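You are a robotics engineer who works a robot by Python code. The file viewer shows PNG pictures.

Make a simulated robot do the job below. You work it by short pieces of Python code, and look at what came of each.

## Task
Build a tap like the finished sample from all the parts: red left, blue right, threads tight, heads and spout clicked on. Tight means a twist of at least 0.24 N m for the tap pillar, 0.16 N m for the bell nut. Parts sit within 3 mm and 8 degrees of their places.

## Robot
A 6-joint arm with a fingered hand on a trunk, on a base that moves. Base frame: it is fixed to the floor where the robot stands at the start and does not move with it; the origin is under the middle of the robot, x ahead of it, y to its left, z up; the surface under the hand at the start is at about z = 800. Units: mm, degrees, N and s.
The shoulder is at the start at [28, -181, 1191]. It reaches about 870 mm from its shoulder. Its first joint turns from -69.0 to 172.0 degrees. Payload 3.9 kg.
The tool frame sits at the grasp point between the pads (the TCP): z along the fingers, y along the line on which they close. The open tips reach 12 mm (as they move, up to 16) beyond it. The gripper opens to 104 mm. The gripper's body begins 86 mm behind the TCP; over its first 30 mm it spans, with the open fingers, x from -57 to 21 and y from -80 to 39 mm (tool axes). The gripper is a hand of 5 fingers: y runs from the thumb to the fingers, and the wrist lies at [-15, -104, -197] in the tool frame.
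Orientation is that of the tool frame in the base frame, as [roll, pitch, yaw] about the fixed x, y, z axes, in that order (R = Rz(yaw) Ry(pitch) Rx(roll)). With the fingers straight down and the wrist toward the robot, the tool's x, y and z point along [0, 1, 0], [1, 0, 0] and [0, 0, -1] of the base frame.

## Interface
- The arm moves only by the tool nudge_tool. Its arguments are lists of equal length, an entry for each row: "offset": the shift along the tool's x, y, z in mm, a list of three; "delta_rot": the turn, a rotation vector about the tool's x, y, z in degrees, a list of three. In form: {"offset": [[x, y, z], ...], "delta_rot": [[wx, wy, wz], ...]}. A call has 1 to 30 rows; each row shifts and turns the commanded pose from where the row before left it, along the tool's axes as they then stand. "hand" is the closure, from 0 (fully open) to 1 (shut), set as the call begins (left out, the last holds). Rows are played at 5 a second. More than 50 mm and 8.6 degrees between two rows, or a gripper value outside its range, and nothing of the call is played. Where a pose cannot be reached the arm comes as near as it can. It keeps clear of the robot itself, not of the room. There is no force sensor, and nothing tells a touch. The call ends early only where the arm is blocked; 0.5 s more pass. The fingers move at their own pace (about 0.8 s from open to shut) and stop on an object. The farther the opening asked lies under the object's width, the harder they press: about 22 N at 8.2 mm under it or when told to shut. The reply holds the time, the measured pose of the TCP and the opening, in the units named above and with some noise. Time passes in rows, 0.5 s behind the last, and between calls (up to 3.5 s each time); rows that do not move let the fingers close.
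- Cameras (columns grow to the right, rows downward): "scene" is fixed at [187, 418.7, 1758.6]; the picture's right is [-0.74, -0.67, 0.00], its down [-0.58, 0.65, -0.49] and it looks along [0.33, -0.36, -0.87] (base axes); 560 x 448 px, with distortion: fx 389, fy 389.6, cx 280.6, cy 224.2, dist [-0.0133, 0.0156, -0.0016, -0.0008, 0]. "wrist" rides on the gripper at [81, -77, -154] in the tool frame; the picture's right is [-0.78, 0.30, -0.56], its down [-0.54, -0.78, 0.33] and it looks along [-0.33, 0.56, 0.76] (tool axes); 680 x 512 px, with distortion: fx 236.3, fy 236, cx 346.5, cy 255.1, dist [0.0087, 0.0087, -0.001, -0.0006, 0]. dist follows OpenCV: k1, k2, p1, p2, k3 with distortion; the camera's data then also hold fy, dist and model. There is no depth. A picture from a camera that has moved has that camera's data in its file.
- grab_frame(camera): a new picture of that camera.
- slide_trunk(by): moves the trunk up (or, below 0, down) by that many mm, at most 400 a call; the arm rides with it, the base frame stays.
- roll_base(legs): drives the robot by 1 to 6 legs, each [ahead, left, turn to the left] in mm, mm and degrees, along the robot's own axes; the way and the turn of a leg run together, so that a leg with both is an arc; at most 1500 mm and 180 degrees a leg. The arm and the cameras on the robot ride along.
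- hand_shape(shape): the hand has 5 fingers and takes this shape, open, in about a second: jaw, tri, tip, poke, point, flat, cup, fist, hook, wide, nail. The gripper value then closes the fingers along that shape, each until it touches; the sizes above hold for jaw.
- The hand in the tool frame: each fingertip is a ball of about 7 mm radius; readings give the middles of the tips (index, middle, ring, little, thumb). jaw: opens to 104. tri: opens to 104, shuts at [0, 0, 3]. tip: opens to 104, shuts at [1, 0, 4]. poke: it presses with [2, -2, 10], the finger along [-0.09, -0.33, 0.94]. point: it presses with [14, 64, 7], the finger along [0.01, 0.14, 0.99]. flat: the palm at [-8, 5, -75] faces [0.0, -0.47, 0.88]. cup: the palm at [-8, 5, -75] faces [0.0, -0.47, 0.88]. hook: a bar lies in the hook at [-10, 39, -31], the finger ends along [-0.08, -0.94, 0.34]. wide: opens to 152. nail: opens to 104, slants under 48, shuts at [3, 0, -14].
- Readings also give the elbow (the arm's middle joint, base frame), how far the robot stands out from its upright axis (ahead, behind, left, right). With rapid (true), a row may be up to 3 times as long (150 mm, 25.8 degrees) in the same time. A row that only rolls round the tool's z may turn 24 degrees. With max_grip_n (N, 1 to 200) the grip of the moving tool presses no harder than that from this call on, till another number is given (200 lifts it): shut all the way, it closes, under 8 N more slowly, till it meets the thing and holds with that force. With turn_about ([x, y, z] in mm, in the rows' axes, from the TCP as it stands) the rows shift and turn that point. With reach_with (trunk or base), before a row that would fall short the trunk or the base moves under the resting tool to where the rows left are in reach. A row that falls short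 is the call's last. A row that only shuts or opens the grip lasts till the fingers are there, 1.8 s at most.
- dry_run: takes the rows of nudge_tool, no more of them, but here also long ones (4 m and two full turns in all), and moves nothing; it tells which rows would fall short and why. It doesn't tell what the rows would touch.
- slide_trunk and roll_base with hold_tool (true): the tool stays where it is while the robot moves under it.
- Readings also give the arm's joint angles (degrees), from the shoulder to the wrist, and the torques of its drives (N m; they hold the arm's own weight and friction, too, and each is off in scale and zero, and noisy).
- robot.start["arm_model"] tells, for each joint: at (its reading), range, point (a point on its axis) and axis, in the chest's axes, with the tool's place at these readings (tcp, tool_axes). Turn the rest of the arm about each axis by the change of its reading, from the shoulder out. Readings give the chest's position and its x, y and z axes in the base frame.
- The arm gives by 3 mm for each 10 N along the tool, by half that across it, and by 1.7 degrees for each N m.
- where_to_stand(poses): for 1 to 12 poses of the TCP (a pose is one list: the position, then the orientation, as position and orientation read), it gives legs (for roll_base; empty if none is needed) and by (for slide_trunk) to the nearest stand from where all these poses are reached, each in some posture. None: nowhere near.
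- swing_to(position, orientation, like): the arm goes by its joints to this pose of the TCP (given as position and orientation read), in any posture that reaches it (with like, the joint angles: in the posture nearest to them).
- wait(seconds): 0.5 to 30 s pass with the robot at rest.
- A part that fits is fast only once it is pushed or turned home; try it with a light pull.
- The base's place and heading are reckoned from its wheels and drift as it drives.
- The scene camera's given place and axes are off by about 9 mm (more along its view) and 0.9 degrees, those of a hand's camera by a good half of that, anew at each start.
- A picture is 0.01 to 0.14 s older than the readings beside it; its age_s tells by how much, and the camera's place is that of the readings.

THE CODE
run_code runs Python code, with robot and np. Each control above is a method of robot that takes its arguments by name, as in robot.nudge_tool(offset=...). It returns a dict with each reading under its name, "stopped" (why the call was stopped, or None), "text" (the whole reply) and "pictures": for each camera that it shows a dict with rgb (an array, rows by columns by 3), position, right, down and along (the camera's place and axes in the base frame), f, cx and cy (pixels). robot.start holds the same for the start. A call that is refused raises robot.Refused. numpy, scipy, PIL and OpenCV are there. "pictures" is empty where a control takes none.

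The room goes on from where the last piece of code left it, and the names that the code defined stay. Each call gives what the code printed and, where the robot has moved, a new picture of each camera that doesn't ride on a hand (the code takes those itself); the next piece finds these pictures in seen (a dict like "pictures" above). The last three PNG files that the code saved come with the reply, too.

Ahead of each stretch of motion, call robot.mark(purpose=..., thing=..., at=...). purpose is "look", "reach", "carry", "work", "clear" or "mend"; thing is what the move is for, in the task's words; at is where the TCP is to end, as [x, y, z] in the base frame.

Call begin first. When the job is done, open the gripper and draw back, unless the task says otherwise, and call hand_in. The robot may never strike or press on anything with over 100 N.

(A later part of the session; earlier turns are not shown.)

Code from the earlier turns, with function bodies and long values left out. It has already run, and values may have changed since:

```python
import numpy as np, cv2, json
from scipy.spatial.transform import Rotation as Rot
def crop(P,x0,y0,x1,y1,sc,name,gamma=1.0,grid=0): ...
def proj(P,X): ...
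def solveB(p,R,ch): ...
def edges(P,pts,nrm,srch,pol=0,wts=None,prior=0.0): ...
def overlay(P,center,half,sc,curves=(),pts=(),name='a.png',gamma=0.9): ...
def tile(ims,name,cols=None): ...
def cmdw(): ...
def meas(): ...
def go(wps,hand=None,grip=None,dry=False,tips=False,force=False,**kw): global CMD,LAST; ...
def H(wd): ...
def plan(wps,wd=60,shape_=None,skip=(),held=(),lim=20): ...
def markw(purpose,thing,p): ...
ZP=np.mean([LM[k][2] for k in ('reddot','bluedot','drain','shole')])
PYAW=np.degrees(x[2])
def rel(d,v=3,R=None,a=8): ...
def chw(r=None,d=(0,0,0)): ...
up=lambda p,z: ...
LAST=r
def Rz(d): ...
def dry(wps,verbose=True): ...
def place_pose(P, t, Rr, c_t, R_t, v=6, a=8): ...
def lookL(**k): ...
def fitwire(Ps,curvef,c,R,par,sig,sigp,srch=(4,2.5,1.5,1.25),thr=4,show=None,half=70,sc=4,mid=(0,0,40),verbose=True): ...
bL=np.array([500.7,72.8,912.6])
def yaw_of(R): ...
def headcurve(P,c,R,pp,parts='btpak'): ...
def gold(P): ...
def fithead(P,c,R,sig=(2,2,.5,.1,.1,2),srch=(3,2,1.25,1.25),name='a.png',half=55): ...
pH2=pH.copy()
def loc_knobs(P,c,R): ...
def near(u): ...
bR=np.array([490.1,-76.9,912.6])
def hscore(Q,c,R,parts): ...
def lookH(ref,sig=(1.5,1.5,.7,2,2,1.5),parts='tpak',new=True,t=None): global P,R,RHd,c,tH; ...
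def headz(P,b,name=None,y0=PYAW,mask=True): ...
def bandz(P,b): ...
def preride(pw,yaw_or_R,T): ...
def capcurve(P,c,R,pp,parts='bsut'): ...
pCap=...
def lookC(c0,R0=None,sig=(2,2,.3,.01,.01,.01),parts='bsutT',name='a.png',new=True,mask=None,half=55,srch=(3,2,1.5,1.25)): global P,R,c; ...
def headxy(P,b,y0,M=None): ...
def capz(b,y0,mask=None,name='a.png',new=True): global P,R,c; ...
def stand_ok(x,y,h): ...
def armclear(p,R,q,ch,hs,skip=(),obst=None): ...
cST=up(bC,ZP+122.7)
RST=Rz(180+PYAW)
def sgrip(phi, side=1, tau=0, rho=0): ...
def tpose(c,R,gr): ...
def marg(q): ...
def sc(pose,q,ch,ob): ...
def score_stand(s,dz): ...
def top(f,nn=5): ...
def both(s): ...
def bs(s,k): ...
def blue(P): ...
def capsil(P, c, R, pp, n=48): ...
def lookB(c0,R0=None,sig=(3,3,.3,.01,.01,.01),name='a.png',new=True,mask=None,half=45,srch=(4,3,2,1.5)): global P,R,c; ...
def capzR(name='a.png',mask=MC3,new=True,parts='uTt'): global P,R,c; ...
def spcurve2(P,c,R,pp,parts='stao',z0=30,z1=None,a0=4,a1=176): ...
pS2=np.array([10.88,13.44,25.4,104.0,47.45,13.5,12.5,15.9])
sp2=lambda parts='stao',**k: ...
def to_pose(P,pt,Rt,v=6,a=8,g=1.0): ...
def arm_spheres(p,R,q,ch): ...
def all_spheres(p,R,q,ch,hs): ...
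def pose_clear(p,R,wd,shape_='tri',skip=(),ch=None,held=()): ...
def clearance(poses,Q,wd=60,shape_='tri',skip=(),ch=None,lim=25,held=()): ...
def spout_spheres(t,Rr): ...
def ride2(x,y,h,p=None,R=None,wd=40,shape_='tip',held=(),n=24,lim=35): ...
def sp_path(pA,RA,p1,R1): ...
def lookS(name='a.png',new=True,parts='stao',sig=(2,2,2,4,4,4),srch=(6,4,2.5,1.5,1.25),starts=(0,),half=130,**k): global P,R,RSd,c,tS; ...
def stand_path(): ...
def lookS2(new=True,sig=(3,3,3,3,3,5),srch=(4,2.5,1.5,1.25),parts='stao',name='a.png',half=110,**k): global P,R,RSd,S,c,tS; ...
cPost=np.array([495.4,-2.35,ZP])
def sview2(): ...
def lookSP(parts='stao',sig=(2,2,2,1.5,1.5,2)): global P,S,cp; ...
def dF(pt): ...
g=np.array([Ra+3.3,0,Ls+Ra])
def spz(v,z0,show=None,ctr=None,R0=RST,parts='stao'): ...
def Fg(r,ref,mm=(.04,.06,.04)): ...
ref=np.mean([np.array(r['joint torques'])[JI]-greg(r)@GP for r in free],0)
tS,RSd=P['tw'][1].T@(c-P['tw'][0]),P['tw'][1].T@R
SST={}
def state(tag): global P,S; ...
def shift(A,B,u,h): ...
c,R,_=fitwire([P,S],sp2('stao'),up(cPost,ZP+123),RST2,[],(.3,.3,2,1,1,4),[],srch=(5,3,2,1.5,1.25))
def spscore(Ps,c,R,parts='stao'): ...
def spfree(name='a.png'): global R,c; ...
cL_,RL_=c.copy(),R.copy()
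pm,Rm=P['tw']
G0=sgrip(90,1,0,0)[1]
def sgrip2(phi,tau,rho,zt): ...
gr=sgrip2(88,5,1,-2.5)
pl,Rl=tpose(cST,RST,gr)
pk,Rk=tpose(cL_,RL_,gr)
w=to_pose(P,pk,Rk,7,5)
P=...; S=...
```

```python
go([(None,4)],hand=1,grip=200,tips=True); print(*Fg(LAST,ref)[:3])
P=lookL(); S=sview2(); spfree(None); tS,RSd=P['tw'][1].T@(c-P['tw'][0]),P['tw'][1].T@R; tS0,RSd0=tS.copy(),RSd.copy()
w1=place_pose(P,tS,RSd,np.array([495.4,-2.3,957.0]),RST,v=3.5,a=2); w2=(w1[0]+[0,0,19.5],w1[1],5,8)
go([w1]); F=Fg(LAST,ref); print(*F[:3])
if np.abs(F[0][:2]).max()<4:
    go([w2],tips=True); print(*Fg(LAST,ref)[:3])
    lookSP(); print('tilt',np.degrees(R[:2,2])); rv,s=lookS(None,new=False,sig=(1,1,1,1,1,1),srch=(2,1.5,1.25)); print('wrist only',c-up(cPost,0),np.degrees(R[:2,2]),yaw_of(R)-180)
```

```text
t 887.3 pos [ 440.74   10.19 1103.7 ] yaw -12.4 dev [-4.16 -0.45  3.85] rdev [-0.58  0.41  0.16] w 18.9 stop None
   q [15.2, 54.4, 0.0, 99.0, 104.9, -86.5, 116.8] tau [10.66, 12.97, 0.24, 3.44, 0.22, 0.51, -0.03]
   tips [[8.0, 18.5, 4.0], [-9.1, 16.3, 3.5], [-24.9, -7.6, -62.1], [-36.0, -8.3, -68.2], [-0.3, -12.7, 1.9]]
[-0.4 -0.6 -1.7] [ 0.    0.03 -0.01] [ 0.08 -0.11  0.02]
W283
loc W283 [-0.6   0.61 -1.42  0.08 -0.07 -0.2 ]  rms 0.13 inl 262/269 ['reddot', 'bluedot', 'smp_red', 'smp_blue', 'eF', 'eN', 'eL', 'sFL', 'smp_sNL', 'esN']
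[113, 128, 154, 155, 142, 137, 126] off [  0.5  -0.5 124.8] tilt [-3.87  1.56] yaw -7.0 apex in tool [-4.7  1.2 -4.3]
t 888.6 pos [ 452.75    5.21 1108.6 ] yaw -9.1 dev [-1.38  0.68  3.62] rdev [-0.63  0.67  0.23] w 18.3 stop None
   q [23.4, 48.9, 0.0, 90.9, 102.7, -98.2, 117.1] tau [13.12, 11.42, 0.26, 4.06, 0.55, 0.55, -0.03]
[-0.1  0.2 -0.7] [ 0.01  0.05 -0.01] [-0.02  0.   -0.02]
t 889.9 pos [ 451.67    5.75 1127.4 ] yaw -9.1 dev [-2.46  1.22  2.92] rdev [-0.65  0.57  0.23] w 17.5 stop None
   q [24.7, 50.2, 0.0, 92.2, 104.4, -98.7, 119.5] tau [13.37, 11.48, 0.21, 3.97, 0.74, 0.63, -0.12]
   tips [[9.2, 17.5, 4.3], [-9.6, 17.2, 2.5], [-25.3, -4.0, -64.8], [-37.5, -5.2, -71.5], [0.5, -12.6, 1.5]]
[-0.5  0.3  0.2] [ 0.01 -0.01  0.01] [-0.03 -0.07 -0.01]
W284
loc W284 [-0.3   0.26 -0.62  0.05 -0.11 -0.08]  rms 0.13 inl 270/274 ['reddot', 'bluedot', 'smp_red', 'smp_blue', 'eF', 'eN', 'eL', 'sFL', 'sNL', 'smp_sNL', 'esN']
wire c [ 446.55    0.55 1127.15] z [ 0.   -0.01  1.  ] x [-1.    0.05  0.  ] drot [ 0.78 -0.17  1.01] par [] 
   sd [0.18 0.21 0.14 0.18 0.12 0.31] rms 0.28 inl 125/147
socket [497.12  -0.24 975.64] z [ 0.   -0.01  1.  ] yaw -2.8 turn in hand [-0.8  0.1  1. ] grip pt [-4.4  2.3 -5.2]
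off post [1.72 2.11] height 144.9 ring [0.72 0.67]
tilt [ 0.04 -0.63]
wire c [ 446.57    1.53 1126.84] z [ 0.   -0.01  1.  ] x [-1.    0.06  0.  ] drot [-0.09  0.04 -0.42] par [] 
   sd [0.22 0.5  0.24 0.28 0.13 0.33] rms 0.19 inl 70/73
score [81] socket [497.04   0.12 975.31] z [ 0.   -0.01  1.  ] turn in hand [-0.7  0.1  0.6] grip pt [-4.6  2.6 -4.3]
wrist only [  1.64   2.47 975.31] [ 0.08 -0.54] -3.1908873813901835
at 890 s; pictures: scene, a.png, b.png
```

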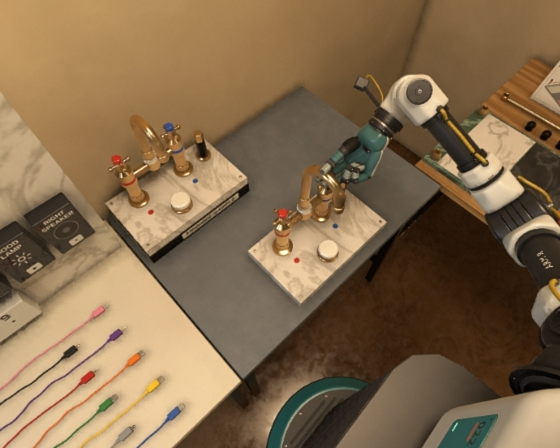

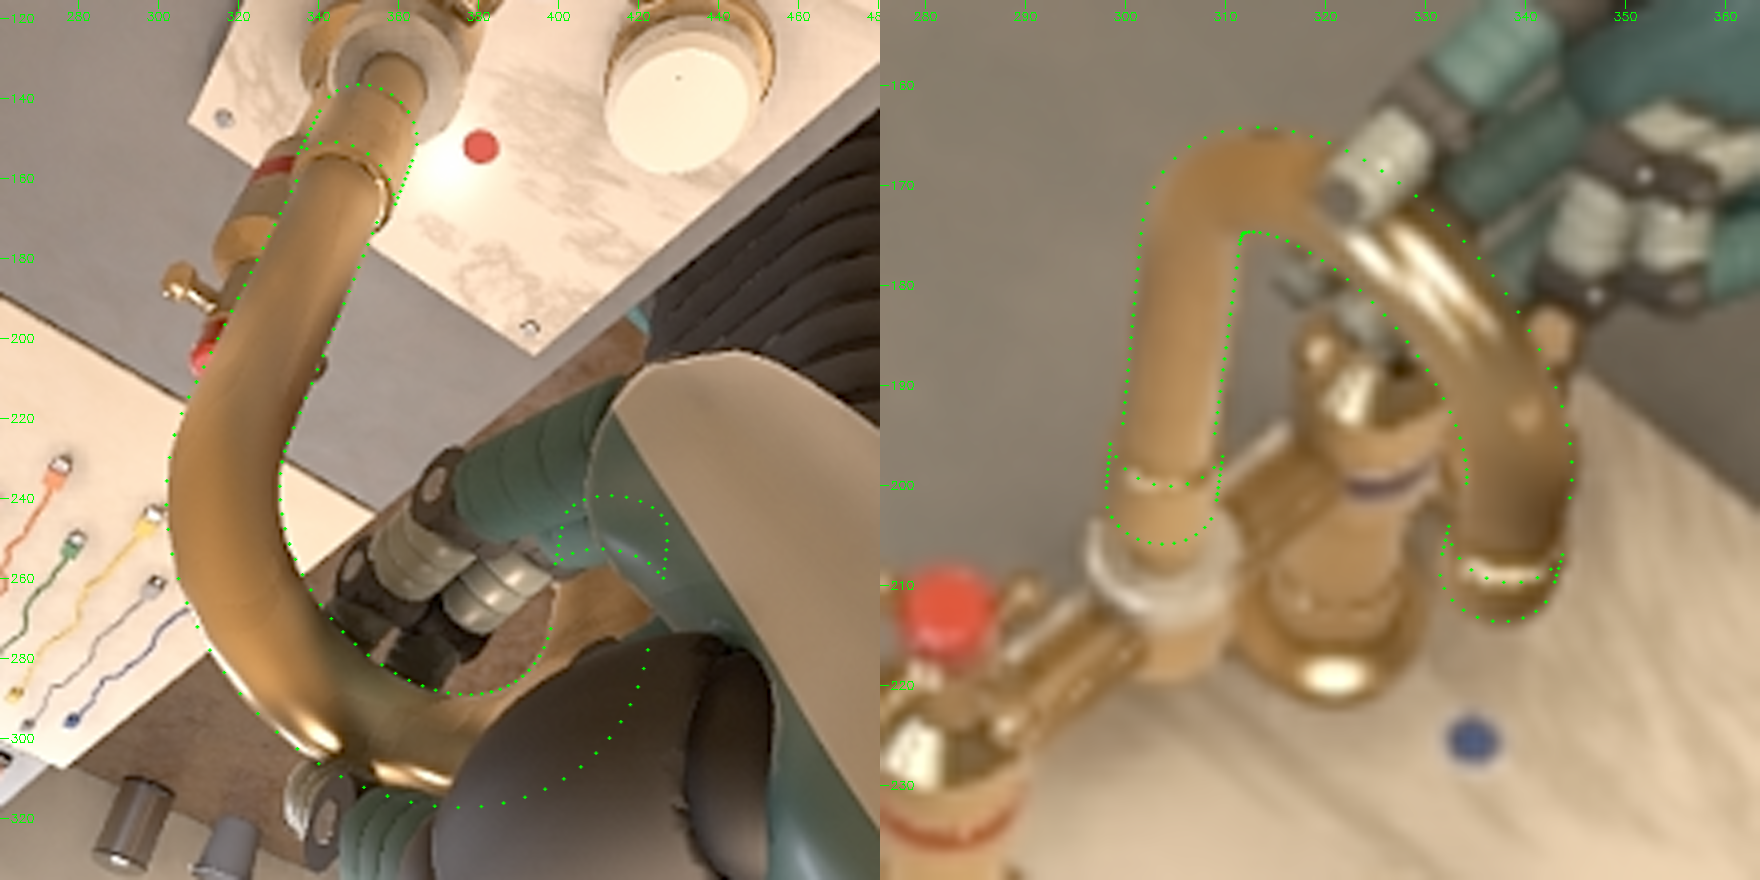

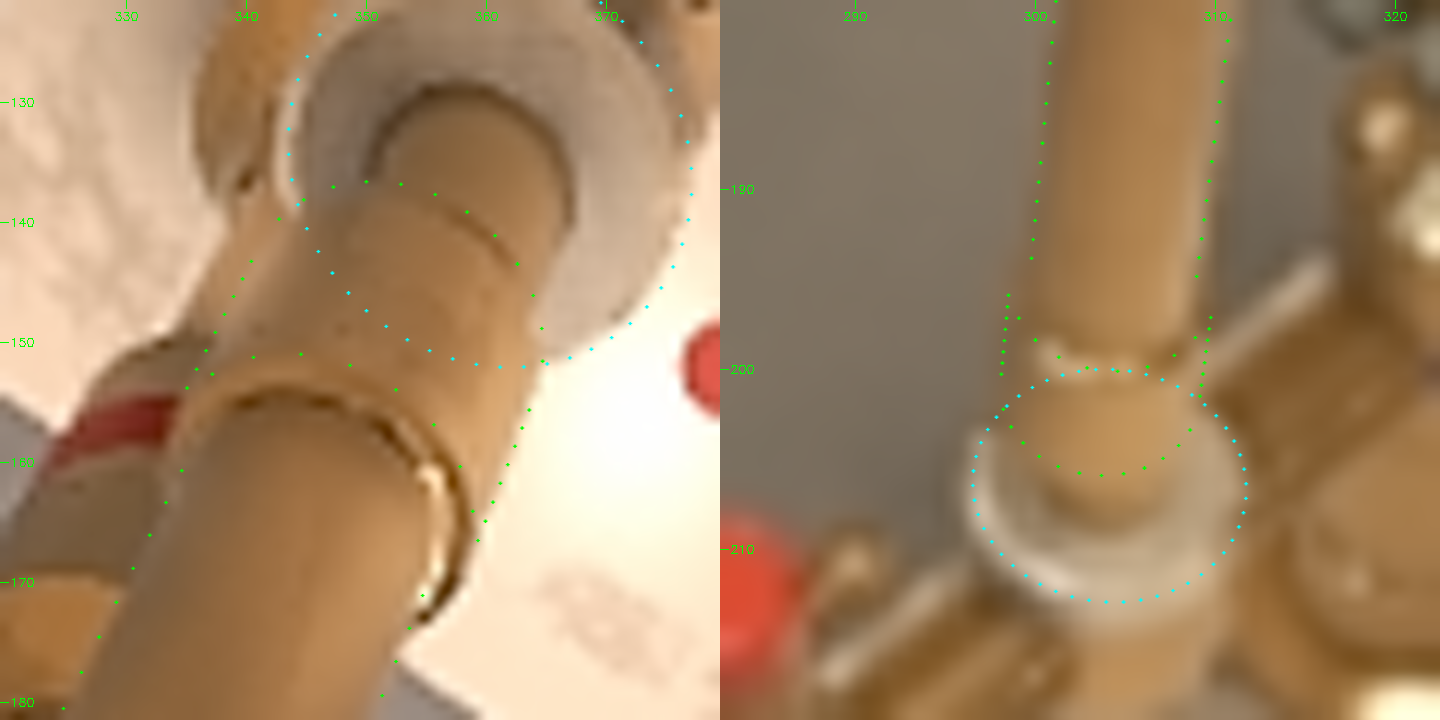

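```python
markw('work','spout',cST-RST@RSd.T@tS)
w=place_pose(P,tS,RSd,np.array([495.5,-2.3,975.0]),RST,v=1.5,a=1); go([w]); 
P=lookL(); S=sview2(); lookS2(new=False,name=None,sig=(2,2,2,1.5,1.5,2),srch=(3,2,1.5,1.25)); d=(cPost-c)*[1,1,0]; print('off',-d,np.degrees(R[:2,2]))
if np.linalg.norm(d)<1.8:
    dz=c[2]-(ZP+123)
    go([rel(d*.8+[0,0,-4],3),rel(d*.8+[0.8,0,-dz-2],4),rel(d*.8+[3.5,0,-dz-10],2.7)],tips=True); state('half')
```

```text
t 890.8 pos [ 449.08    3.45 1130.  ] yaw -9.7 dev [-3.38 -0.56  5.94] rdev [-0.34  0.49  0.23] w 17.6 stop None
   q [23.5, 51.4, 0.0, 93.4, 105.1, -97.2, 119.7] tau [12.45, 12.72, 0.34, 4.34, 0.78, 0.76, -0.13]
W285
loc W285 [-0.47  0.16 -0.23 -0.01 -0.12 -0.08]  rms 0.11 inl 268/272 ['reddot', 'bluedot', 'smp_red', 'smp_blue', 'eF', 'eN', 'eL', 'sFL', 'sNL', 'smp_sNL', 'esN']
wire c [ 443.55    0.1  1127.49] z [-0.   -0.02  1.  ] x [-1.    0.07 -0.  ] drot [ 0.86  0.06 -0.52] par [] 
   sd [0.18 0.27 0.17 0.19 0.11 0.29] rms 0.26 inl 139/149
socket [494.56  -0.54 976.13] z [-0.   -0.02  1.  ] yaw -4.2 turn in hand [-1.5 -0.   0.1] grip pt [-4.8  2.3 -4.8]
off [-0.84  1.81  0.  ] [-0.15 -1.16]
at 891 s; pictures: scene
```

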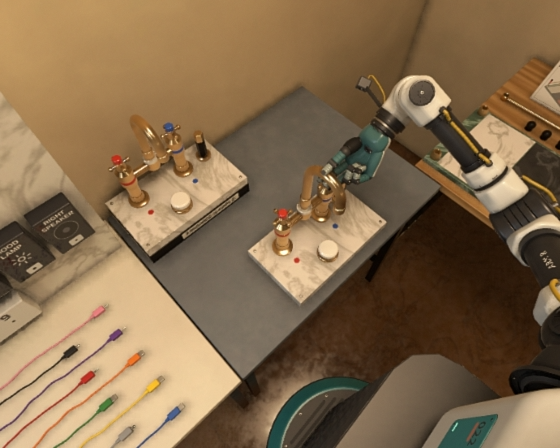

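```python
w=place_pose(P,tS,RSd,np.array([495.4,-2.35,974.5]),RST,v=1.5,a=1); dz=974.5-(ZP+123)
go([w,(w[0]+[0,0,-4],w[1],3,8),(w[0]+[0.6,0,-dz-1],w[1],4,8),(w[0]+[3.2,0,-dz-9],w[1],2.7,8)],tips=True); state('half')
```

```text
t 893.9 pos [ 451.48    6.06 1101.8 ] yaw -9.6 dev [-5.36  1.06  9.09] rdev [-0.39  0.34 -0.03] w 16.6 stop None
   q [23.3, 48.1, 0.0, 91.1, 100.5, -98.3, 117.0] tau [8.19, 10.27, 0.31, 1.5, -1.76, 0.09, 0.18]
   tips [[8.5, 14.8, 2.7], [-9.4, 11.9, 2.1], [-25.3, -4.0, -64.8], [-37.5, -5.2, -71.5], [-0.7, -16.4, 3.5]]
W286
loc W286 [ 0.04  0.3  -0.15  0.02 -0.12 -0.21]  rms 0.14 inl 285/288 ['reddot', 'bluedot', 'smp_red', 'smp_blue', 'eF', 'eN', 'eL', 'sFL', 'sNL', 'smp_sNL', 'esN']
half [  3.2  -1.4 -13.7] [-0.01  0.03 -0.  ] [ 0.13 -0.21  0.05]
    wrist z 122.79 tilt 0.36 0.17 yaw -4.5 grip [ 445.9    2.  1105.3]
    scene z 121.34 tilt 0.09 -0.63 yaw -3.7 grip [ 445.    -0.7 1103.7]
    both z 123.56 tilt 0.29 -0.27 yaw -3.8 grip [ 445.8    0.2 1106.1]
at 894 s; pictures: scene
```

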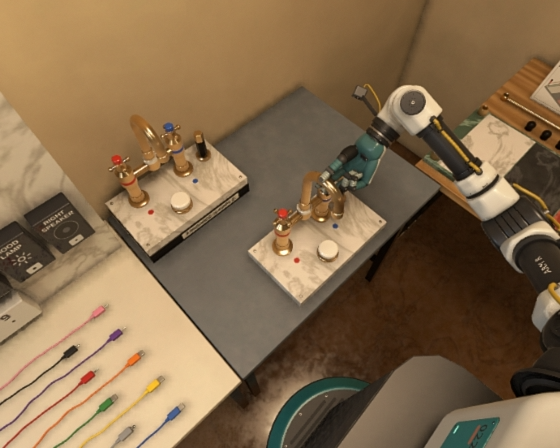

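```python
go([rel([2.8,0.2,-9],2.5),(None,1)],tips=True); state('press4')
```

```text
t 895.2 pos [ 452.59    6.22 1098.  ] yaw -9.5 dev [-7.05  1.02 14.29] rdev [-0.36 -0.07  0.06] w 15.8 stop None
   q [23.7, 47.0, 0.0, 89.9, 99.4, -98.7, 115.8] tau [2.93, 9.33, 0.32, -0.64, -3.58, -0.03, 0.38]
   tips [[6.9, 9.7, 2.2], [-9.3, 9.3, 1.3], [-25.3, -4.0, -64.8], [-37.5, -5.2, -71.5], [-2.4, -19.7, 3.2]]
W287
loc W287 [-0.46  0.85 -0.5   0.01 -0.06 -0.15]  rms 0.16 inl 253/262 ['reddot', 'bluedot', 'smp_red', 'smp_blue', 'eF', 'eN', 'eL', 'sFL', 'smp_sNL', 'esN']
press4 [  7.   -1.5 -25.4] [-0.02  0.   -0.  ] [ 0.11 -0.3   0.05]
    wrist z 122.86 tilt 0.10 0.28 yaw -3.0 grip [ 445.1    1.  1105.2]
    scene z 119.80 tilt 0.39 -0.98 yaw -3.7 grip [ 445.8   -1.6 1102.4]
    both z 123.28 tilt 0.19 -0.29 yaw -3.7 grip [ 445.4    0.  1105.7]
at 895 s; pictures: scene
```

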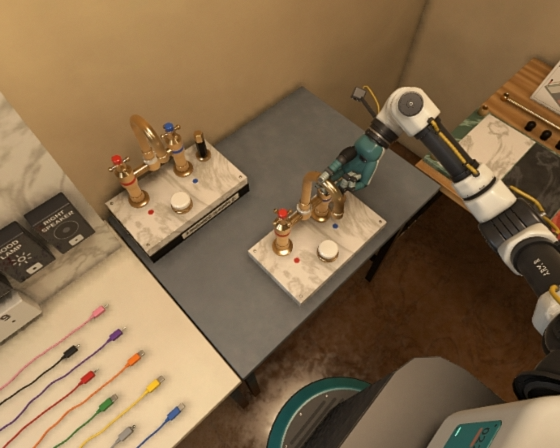

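```python
go([rel([0.9,0,-2.6],2.7),(None,1)]); print(*Fg(LAST,ref)[:3])
go([rel([-6.8,0,19],4)],tips=True); state('ease4')
```

```text
t 895.9 pos [ 453.58    5.98 1095.9 ] yaw -9.4 dev [-6.96  0.78 14.79] rdev [-0.36 -0.07  0.16] w 15.4 stop None
   q [23.9, 46.6, 0.0, 89.4, 98.9, -98.8, 115.4] tau [2.16, 7.63, 0.29, -1.46, -4.09, -0.48, 0.45]
[  7.   -0.6 -29.9] [-0.02  0.05 -0.01] [-0.04 -0.48  0.  ]
t 897.4 pos [ 450.53    7.2  1102.4 ] yaw -9.6 dev [-3.22  2.    2.29] rdev [-0.64  0.69 -0.02] w 15.8 stop None
   q [22.7, 48.9, 0.0, 92.3, 101.2, -97.8, 117.8] tau [12.09, 13.58, 0.33, 3.3, -0.28, 0.35, 0.0]
   tips [[7.4, 14.0, 1.9], [-8.8, 11.8, 1.3], [-25.3, -4.0, -64.8], [-37.5, -5.2, -71.5], [-1.2, -13.1, 1.7]]
W288
loc W288 [-0.31  0.86 -1.17 -0.   -0.12 -0.28]  rms 0.13 inl 274/284 ['reddot', 'bluedot', 'smp_red', 'smp_blue', 'eF', 'eN', 'eL', 'sFL', 'sNL', 'smp_sNL', 'esN']
ease4 [-0.8 -4.3 -1.2] [-0.    0.04 -0.01] [ 0.6  -0.13  0.21]
    wrist z 123.15 tilt -0.26 0.21 yaw -3.0 grip [ 444.     0.8 1105.1]
    scene z 120.94 tilt -0.16 -1.05 yaw -3.0 grip [ 444.2   -2.5 1103.1]
    both z 123.61 tilt -0.14 -0.38 yaw -3.1 grip [ 444.3   -0.7 1105.7]
at 897 s; pictures: scene
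```

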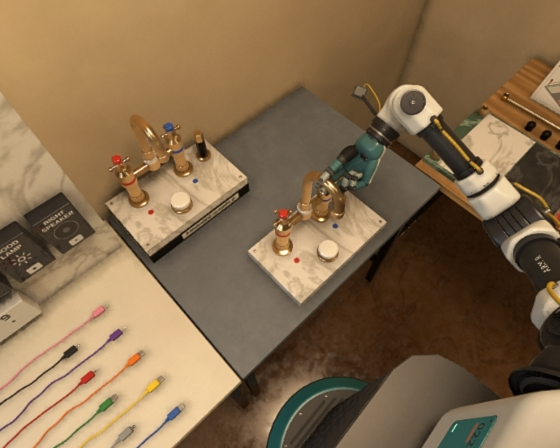

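```python
go([rel([0,1.5,-0.5],1.5),(None,2)],hand=1,grip=7,tips=True); F=Fg(LAST,ref); print(*F[:3])
if abs(F[0][1])<3:
    go([rel([-0.5,float(np.clip(-F[0][1]*.8,-1.5,1.5)),float(np.clip((2.3-F[0][2])/1.2,1,4.5))],2),(None,1)],tips=True); state('pull4')
```

```text
t 898.6 pos [ 450.31    6.91 1102.1 ] yaw -9.8 dev [-3.43  0.21  2.49] rdev [-0.54  0.67 -0.22] w 17.7 stop None
   q [22.7, 48.8, 0.0, 92.2, 101.2, -97.8, 117.8] tau [11.93, 12.93, 0.25, 3.11, -0.29, 0.44, -0.03]
   tips [[8.0, 14.8, 3.5], [-9.1, 12.8, 1.9], [-25.3, -4.0, -64.8], [-37.5, -5.2, -71.5], [-1.0, -14.6, 2.9]]
[-0.1 -3.4 -2.2] [ 0.  0. -0.] [ 0.48 -0.12  0.17]
at 899 s; pictures: scene
```

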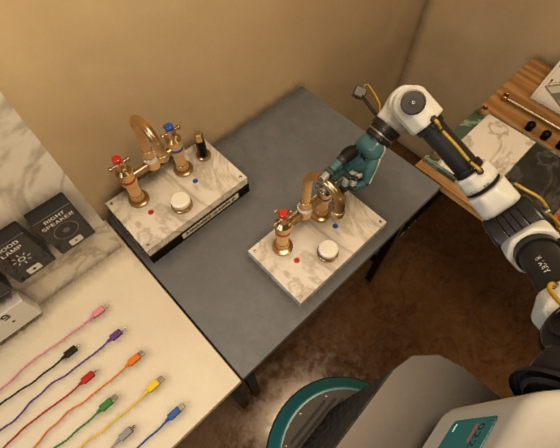

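```python
go([rel([0,2.2,0.5],2.3),rel([-0.4,3,3.6],2),(None,1)],tips=True); state('pull4')
```

```text
t 899.6 pos [ 450.98    8.58 1105.3 ] yaw -9.5 dev [-2.36 -1.11  2.09] rdev [-0.62  0.79  0.08] w 18.6 stop None
   q [22.6, 49.0, 0.0, 93.2, 101.3, -97.6, 118.7] tau [13.2, 13.21, 0.24, 4.57, 0.72, 0.87, -0.1]
   tips [[8.4, 16.0, 3.5], [-9.1, 12.8, 1.9], [-25.3, -4.0, -64.8], [-37.5, -5.2, -71.5], [-0.7, -12.5, 1.9]]
W289
loc W289 [ 0.4   0.77 -0.87  0.06 -0.09 -0.13]  rms 0.14 inl 273/277 ['reddot', 'bluedot', 'smp_red', 'smp_blue', 'eF', 'eN', 'eL', 'sFL', 'sNL', 'smp_sNL', 'esN']
pull4 [-0.4 -1.2  2.6] [ 0.01  0.01 -0.01] [0.19 0.09 0.06]
    wrist z 123.34 tilt -0.07 0.06 yaw -3.1 grip [ 444.5    0.5 1105.5]
    scene z 121.77 tilt -0.19 -0.90 yaw -3.0 grip [ 444.1   -2.1 1103.9]
    both z 123.74 tilt 0.05 -0.38 yaw -2.9 grip [ 444.8   -0.9 1106. ]
at 900 s; pictures: scene
```

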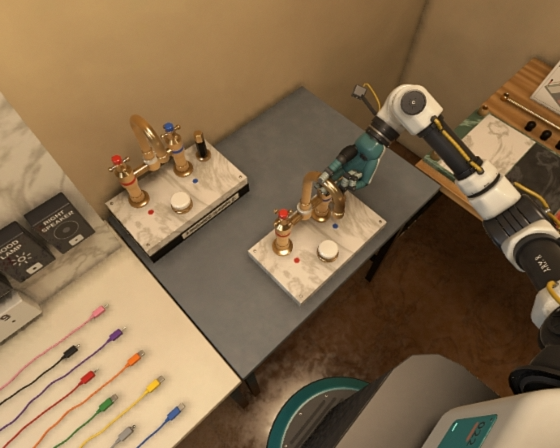

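```python
import inspect
print(cmdw()); print(meas())
```

```text
(array([ 453.34,    9.7 , 1103.21]), array([[ 0.99, -0.04,  0.16],
       [-0.17, -0.  ,  0.99],
       [-0.04, -1.  , -0.01]]))
(array([ 450.98,    8.58, 1105.3 ]), array([[ 0.99, -0.05,  0.16],
       [-0.16, -0.01,  0.99],
       [-0.05, -1.  , -0.02]]))
at 900 s; pictures: none, as the robot has not moved
```

```python
p,Rc=cmdw()
z=Rc[:,2]; zh=np.array([z[0],z[1],0]);zh/=np.linalg.norm(zh)
p0=p+np.array([0,0,-3.0])
for d in (60,80,100):
    wps=[(p0,Rc,2,8),(p0-zh*25,Rc,8,8),(p0-zh*d+np.array([0,0,10]),Rc,20,8)]
    try:
        Q=plan(wps,50); dry(wps); print(np.round(Q[-1],1))
    except Exception as e: print(d,e)
print(LAST['text'])
```

```text
model q min [  23.   48.   82.  101. -102.  110.] max [ 25.  53.  91. 105. -98. 117.] bad []
clear 
8 rows
8 every row is in reach
[  25.5   53.2   82.1  104.8 -101.5  109.7]
model q min [  23.   48.   78.  101. -103.  107.] max [ 27.  54.  91. 105. -98. 117.] bad []
clear 
9 rows
9 every row is in reach
[  26.7   54.1   78.2  104.9 -103.4  106.9]
model q min [  23.   48.   74.  101. -106.  104.] max [ 28.  55.  91. 105. -98. 117.] bad []
clear 
10 rows
10 every row is in reach
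[  28.5   54.7   74.   104.4 -105.7  104.1]
time_s: 899.6
position: [468.9, 36.2, 1105.3]
orientation: [-91.1, 2.7, -7.2]
width: 18.6
shape: tri
fingertips: [[8.4, 16.0, 3.5], [-9.1, 12.8, 1.9], [-25.3, -4.0, -64.8], [-37.5, -5.2, -71.5], [-0.7, -12.5, 1.9]]
joint angles: [22.6, 49.0, 0.0, 93.2, 101.3, -97.6, 118.7]
joint torques: [13.2, 13.21, 0.24, 4.57, 0.72, 0.87, -0.1]
elbow: [123.2, -117.2, 1151.5]
joints allow a turn about the tool's z of: [20.0, -180.0]
trunk travel left (down, up): [-444.0, 13.0]
robot x, y, heading: [-13.6, 305.4, 2.0]
stands out: [487.0, 308.0, 293.0, 535.0]
chest position: [-41.3, 305.4, 1340.4]
chest axes: [[0.9993, 0.0364, -0.0019], [-0.0363, 0.9993, 0.0036], [0.0021, -0.0035, 1.0]]
at 900 s; pictures: scene
```

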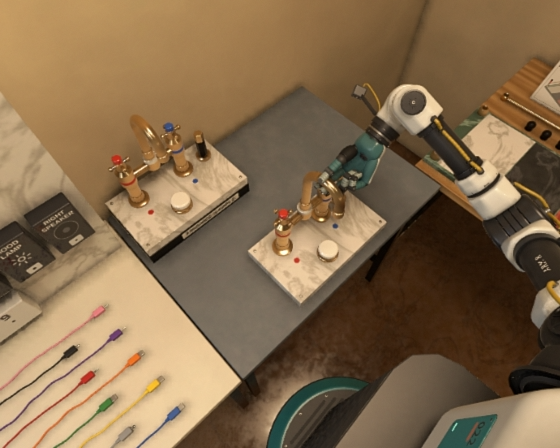

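```python
pend=p0-zh*100+np.array([0,0,15])
markw('clear','spout',pend)
go([(p0,Rc,2,8)])
print(*Fg(LAST,ref)[:3])
go([(None,2)],hand=H(50),tips=True)
print(*Fg(LAST,ref)[:3])
go([(p0-zh*22,Rc,8,8),(p0-zh*50+np.array([0,0,3]),Rc,14,8),(pend,Rc,20,8)])
print(*Fg(LAST,ref)[:3])
P=lookL(); S=sview2(); spfree()
```

```text
t 900.5 pos [ 450.27    8.41 1104.3 ] yaw -9.6 dev [-3.07 -1.29  4.09] rdev [-0.56  0.57 -0.02] w 17.2 stop None
   q [22.5, 48.7, 0.0, 92.9, 101.1, -97.6, 118.3] tau [11.85, 11.98, 0.3, 3.23, -0.28, 0.28, 0.03]
[-0.1 -2.2 -3.4] [-0.    0.06 -0.01] [ 0.3  -0.13  0.1 ]
t 902.1 pos [ 450.09    8.82 1103.9 ] yaw -9.7 dev [-3.25 -0.88  3.69] rdev [-0.66  0.59 -0.12] w 48.4 stop None
   q [22.5, 48.7, 0.0, 92.9, 101.0, -97.6, 118.3] tau [11.7, 11.08, 0.29, 4.05, 0.32, 0.4, -0.04]
   tips [[9.0, 30.8, 4.1], [-8.9, 32.6, 4.2], [-24.7, -6.5, -56.6], [-36.1, -7.5, -62.1], [-0.4, -33.3, 2.9]]
[-0.1  0.9 -2.8] [-0.    0.03 -0.01] [-0.14 -0.13 -0.05]
t 904.3 pos [ 433.83  -89.02 1119.3 ] yaw -9.6 dev [-3.02 -0.08  4.09] rdev [-0.54  0.67 -0.02] w 48.4 stop None
   q [27.4, 56.4, 0.0, 77.4, 106.2, -105.0, 107.0] tau [11.1, 14.17, 0.24, 3.96, 0.51, 0.34, -0.03]
[-0.3  0.4 -1. ] [ 0.01  0.07 -0.02] [-0.05 -0.02 -0.04]
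W290
loc W290 [-0.93  0.77 -1.02  0.03 -0.21 -0.18]  rms 0.13 inl 310/333 ['reddot', 'bluedot', 'smp_red', 'smp_blue', 'eF', 'eR', 'eN', 'eL', 'sFL', 'sNR', 'smp_sNR', 'smp_sNL', 'esN', 'esR']
[159, 171, 158, 109, 137, 117, 122] off [ -0.4  -0.4 123.8] tilt [-0.06 -0.29] yaw -3.0 apex in tool [-4.2 14.1 88.4]
at 904 s; pictures: scene, a.png
```

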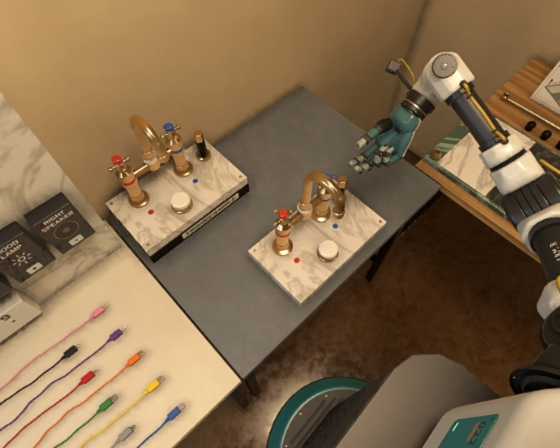

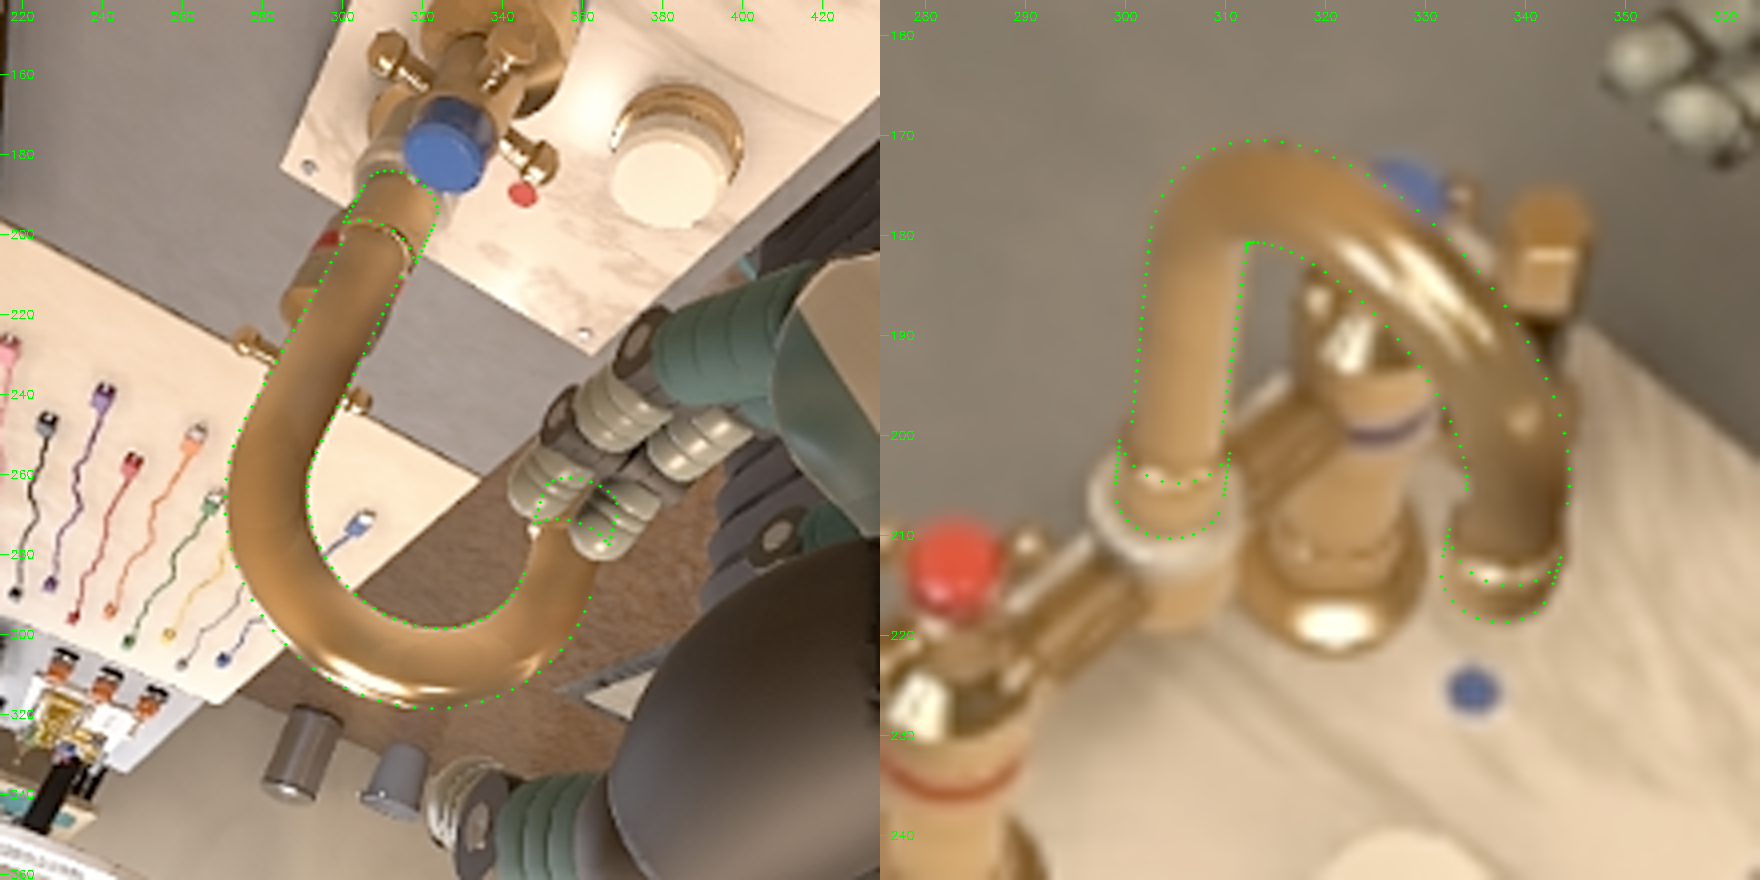

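```python
state('end')
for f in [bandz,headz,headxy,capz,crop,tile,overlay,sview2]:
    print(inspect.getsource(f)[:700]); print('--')
import cv2
from PIL import Image
ims=[robot.grab_frame(camera='scene')['pictures']['scene']['rgb'].astype(float) for _ in range(8)]
im=np.mean(ims,0).clip(0,255).astype(np.uint8)
a=cv2.resize(im[100:260,95:255],None,fx=5.5,fy=5.5,interpolation=cv2.INTER_CUBIC); b=cv2.resize(im[150:310,238:398],None,fx=5.5,fy=5.5,interpolation=cv2.INTER_CUBIC)
Image.fromarray(np.hstack([a,b])).save('b.png')
Image.fromarray(cv2.resize(P['rgb'].astype(np.uint8),None,fx=2,fy=2,interpolation=cv2.INTER_CUBIC)).save('c.png')
```

```text
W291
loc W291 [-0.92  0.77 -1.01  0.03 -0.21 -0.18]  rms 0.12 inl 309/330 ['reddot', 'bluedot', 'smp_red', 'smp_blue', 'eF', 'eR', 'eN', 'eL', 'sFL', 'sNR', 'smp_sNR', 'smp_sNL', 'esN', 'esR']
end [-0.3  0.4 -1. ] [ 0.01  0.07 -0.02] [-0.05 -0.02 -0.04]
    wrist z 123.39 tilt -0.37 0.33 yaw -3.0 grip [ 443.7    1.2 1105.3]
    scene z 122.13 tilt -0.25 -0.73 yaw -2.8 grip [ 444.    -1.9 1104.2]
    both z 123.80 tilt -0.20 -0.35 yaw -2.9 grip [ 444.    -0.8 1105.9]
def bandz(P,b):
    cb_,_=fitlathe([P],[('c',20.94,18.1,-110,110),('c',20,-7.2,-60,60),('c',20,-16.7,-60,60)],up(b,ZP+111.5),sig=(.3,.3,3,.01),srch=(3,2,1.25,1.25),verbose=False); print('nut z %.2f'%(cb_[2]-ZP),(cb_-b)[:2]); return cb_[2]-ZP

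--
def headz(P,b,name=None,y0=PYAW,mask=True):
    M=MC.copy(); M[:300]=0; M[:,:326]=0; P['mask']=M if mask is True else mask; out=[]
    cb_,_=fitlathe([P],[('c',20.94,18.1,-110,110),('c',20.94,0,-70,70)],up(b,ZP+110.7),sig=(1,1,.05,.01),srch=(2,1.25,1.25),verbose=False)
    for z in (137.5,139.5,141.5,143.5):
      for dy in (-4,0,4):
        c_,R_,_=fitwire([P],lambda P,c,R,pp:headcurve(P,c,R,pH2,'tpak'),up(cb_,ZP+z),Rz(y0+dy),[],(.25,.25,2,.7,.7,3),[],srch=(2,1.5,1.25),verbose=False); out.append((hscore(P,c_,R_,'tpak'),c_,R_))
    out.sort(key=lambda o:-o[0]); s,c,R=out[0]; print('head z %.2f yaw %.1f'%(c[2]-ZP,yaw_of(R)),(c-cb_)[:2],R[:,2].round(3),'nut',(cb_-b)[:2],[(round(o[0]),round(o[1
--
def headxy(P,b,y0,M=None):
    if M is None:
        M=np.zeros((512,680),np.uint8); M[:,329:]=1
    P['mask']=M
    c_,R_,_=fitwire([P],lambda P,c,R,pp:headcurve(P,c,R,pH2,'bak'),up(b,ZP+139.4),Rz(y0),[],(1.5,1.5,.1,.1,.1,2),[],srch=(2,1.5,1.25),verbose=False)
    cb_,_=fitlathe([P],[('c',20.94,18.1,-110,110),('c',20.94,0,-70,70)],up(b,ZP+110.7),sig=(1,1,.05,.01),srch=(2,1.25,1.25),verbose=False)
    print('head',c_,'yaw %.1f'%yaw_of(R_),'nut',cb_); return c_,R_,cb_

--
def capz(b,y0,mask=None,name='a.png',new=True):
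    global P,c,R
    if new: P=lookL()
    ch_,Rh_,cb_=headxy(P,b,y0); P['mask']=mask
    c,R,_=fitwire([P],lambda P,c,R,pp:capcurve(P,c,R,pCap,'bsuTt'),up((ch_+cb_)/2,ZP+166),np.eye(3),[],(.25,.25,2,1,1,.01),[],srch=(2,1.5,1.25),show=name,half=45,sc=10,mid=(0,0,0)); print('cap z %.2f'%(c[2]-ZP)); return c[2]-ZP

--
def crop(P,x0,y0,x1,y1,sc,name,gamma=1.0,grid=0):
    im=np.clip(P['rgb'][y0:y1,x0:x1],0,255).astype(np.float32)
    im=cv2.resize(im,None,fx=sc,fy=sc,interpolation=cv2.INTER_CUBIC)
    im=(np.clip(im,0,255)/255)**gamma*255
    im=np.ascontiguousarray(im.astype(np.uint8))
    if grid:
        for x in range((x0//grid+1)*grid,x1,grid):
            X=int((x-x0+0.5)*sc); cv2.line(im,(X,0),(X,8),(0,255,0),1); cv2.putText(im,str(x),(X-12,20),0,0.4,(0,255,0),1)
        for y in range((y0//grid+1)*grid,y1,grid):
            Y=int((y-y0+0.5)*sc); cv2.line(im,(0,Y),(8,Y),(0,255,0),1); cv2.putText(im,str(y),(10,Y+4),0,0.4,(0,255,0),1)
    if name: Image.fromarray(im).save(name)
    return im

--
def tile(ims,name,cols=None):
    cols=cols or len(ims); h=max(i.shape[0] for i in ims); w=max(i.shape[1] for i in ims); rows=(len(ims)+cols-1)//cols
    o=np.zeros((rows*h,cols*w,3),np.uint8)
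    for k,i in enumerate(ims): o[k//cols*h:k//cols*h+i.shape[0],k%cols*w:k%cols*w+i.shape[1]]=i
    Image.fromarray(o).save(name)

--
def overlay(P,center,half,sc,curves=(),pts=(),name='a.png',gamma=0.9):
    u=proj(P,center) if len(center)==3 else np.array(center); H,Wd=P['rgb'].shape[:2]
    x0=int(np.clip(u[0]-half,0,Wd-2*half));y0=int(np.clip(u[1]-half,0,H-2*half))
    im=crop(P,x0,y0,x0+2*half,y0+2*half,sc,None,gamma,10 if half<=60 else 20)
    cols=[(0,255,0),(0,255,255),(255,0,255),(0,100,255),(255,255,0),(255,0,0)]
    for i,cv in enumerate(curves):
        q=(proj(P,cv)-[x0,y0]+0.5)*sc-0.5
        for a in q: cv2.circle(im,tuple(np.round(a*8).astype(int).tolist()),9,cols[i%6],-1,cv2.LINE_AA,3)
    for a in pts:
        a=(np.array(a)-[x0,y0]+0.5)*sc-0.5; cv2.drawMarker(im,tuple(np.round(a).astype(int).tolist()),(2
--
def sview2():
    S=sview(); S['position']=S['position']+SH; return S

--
at 904 s; pictures: b.png, c.png
```

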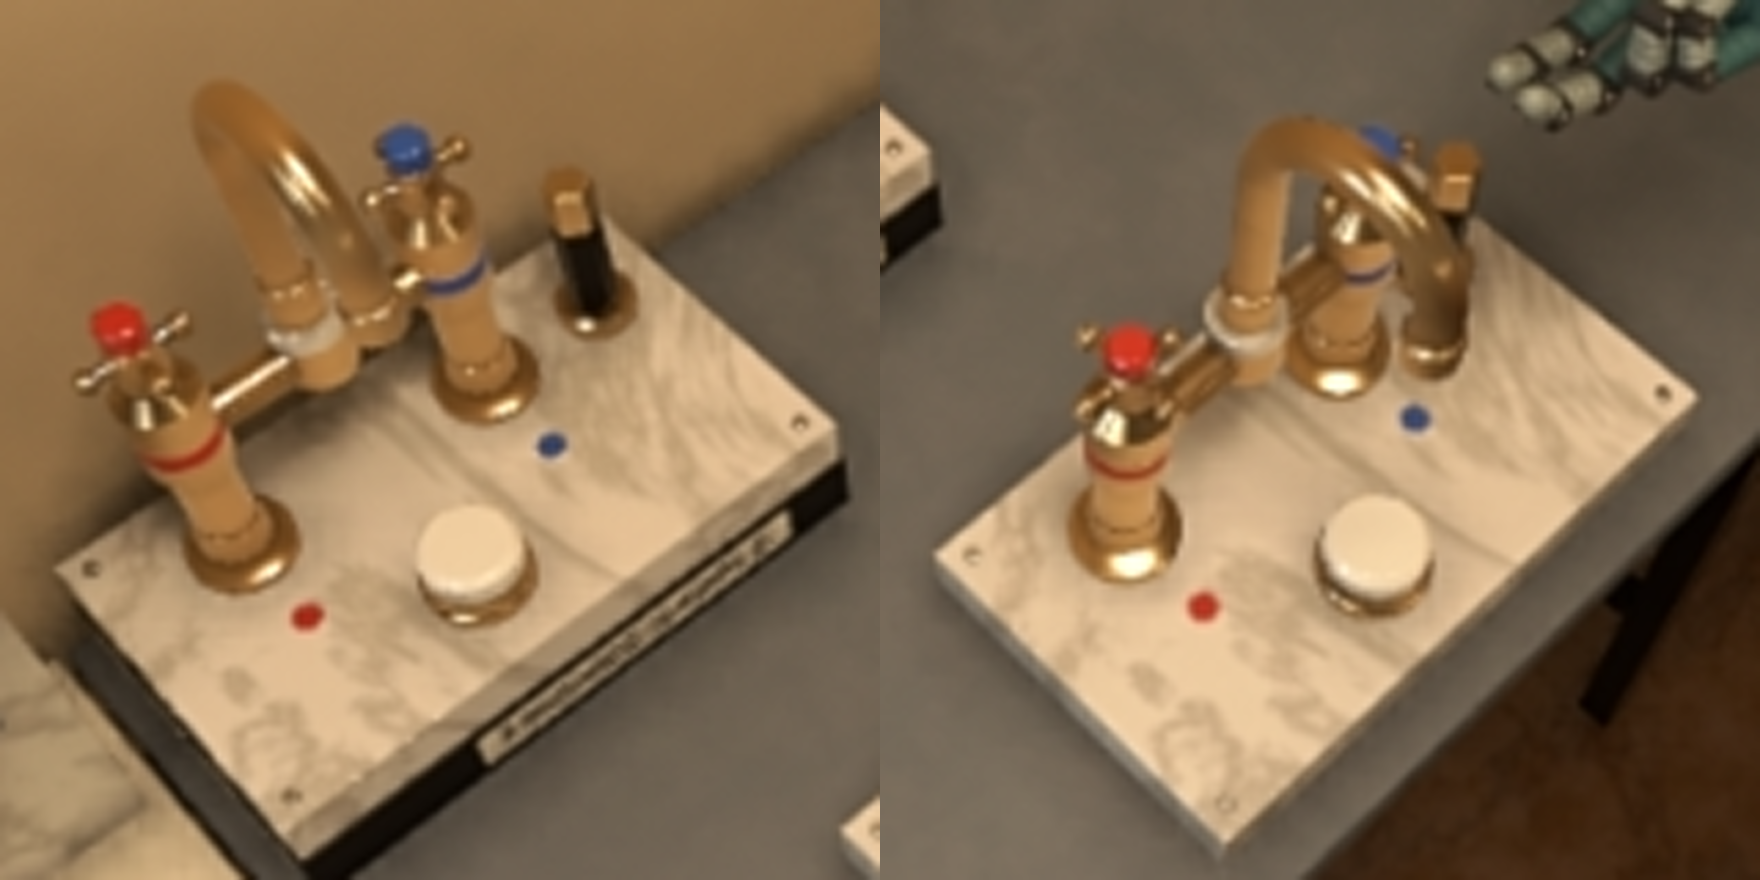

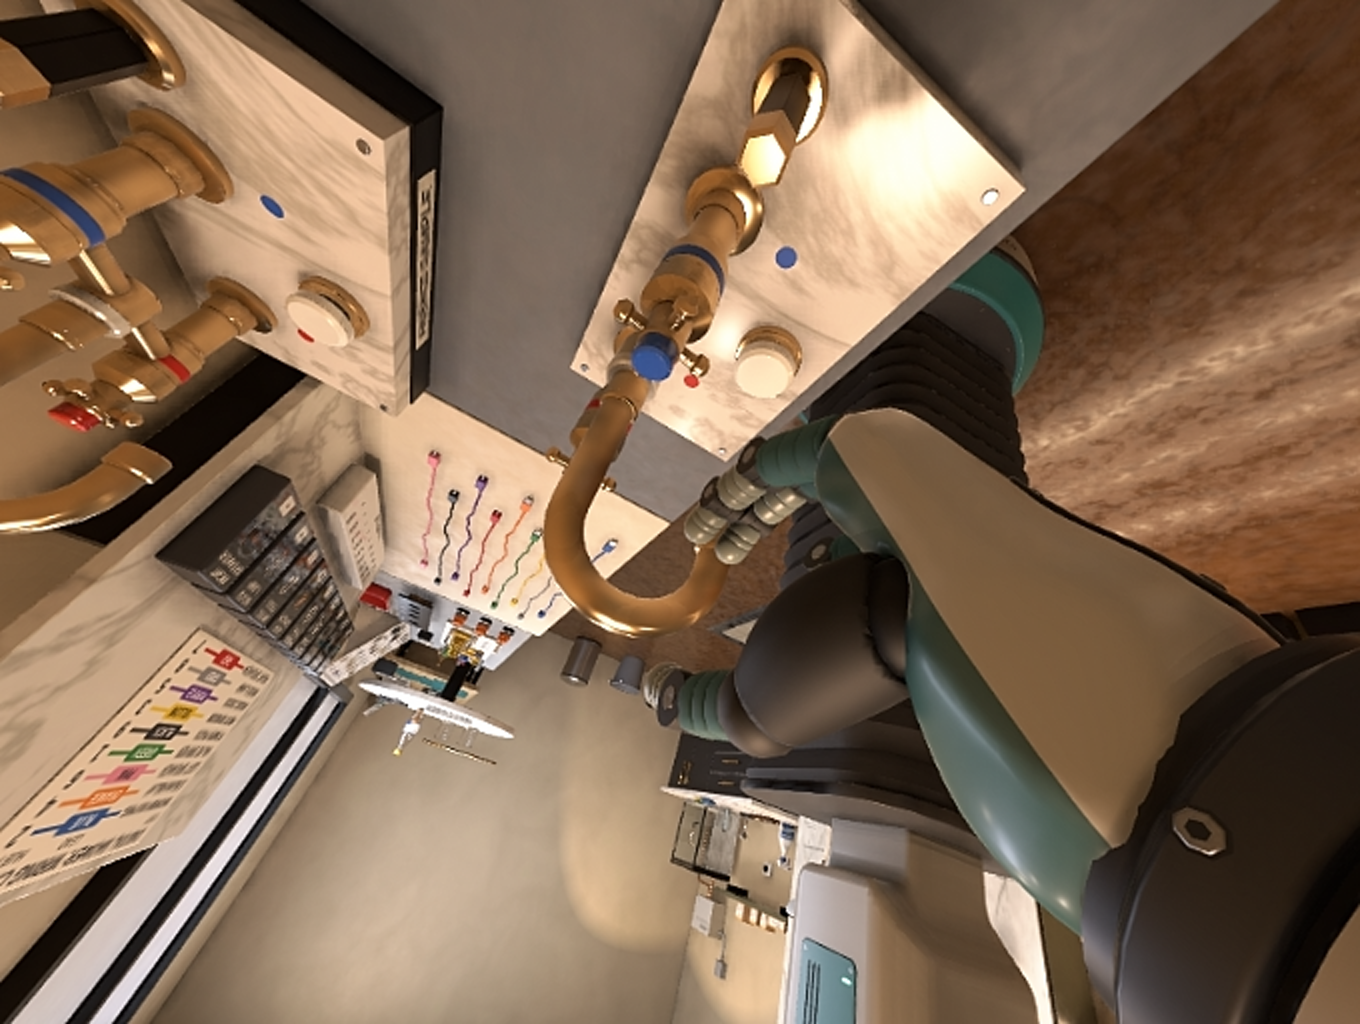

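```python
P=lookL(); S=sview2()
try: bandz(P,bR)
except Exception as e: print(e)
Mall=np.ones((512,680),np.uint8)
P['mask']=None
ims=[]
for nm,b,Ps in (('R',bR,[P]),('L',bL,[S])):
    c_,R_,_=fitwire(Ps,lambda P,c,R,pp:headcurve(P,c,R,pH2,'ak'),up(b,ZP+139.4),Rz(PYAW),[],(.5,.5,1.5,.5,.5,4),[],srch=(2,1.5,1.25),verbose=False)
    print(nm,'head',(c_-up(b,ZP)).round(1),'yaw %.1f'%yaw_of(R_))
    cc,Rc_,_=fitwire(Ps,lambda P,c,R,pp:capcurve(P,c,R,pCap,'bsuTt'),up(b,ZP+166),np.eye(3),[],(.5,.5,2,1,1,.01),[],srch=(2,1.5,1.25),verbose=False)
    print(nm,'cap',(cc-up(b,ZP)).round(1))
    Q_=Ps[0]
    cur=[up(b,ZP+139.4)+headcurve(Q_,up(b,ZP+139.4),Rz(PYAW),pH2,'ak')[0]@Rz(PYAW).T, up(b,ZP+166)+capcurve(Q_,up(b,ZP+166),np.eye(3),pCap,'bsuTt')[0]]
    ims.append(overlay(Q_,up(b,ZP+150),40 if nm=='R' else 20,10 if nm=='R' else 20,cur,name=None,gamma=.7))
tile(ims,'a.png',2)
```

```text
W292
loc W292 [-0.93  0.77 -1.03  0.03 -0.21 -0.18]  rms 0.12 inl 309/330 ['reddot', 'bluedot', 'smp_red', 'smp_blue', 'eF', 'eR', 'eN', 'eL', 'sFL', 'sNR', 'smp_sNR', 'smp_sNL', 'esN', 'esR']
nut z 110.87 [ 0.03 -0.02]
R head [ -0.2   0.  138.5] yaw -7.1
R cap [ -0.3  -0.1 165.5]
L head [ -0.5  -0.  137.6] yaw -0.5
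L cap [ -0.4  -0.4 166.4]
at 904 s; pictures: a.png
```

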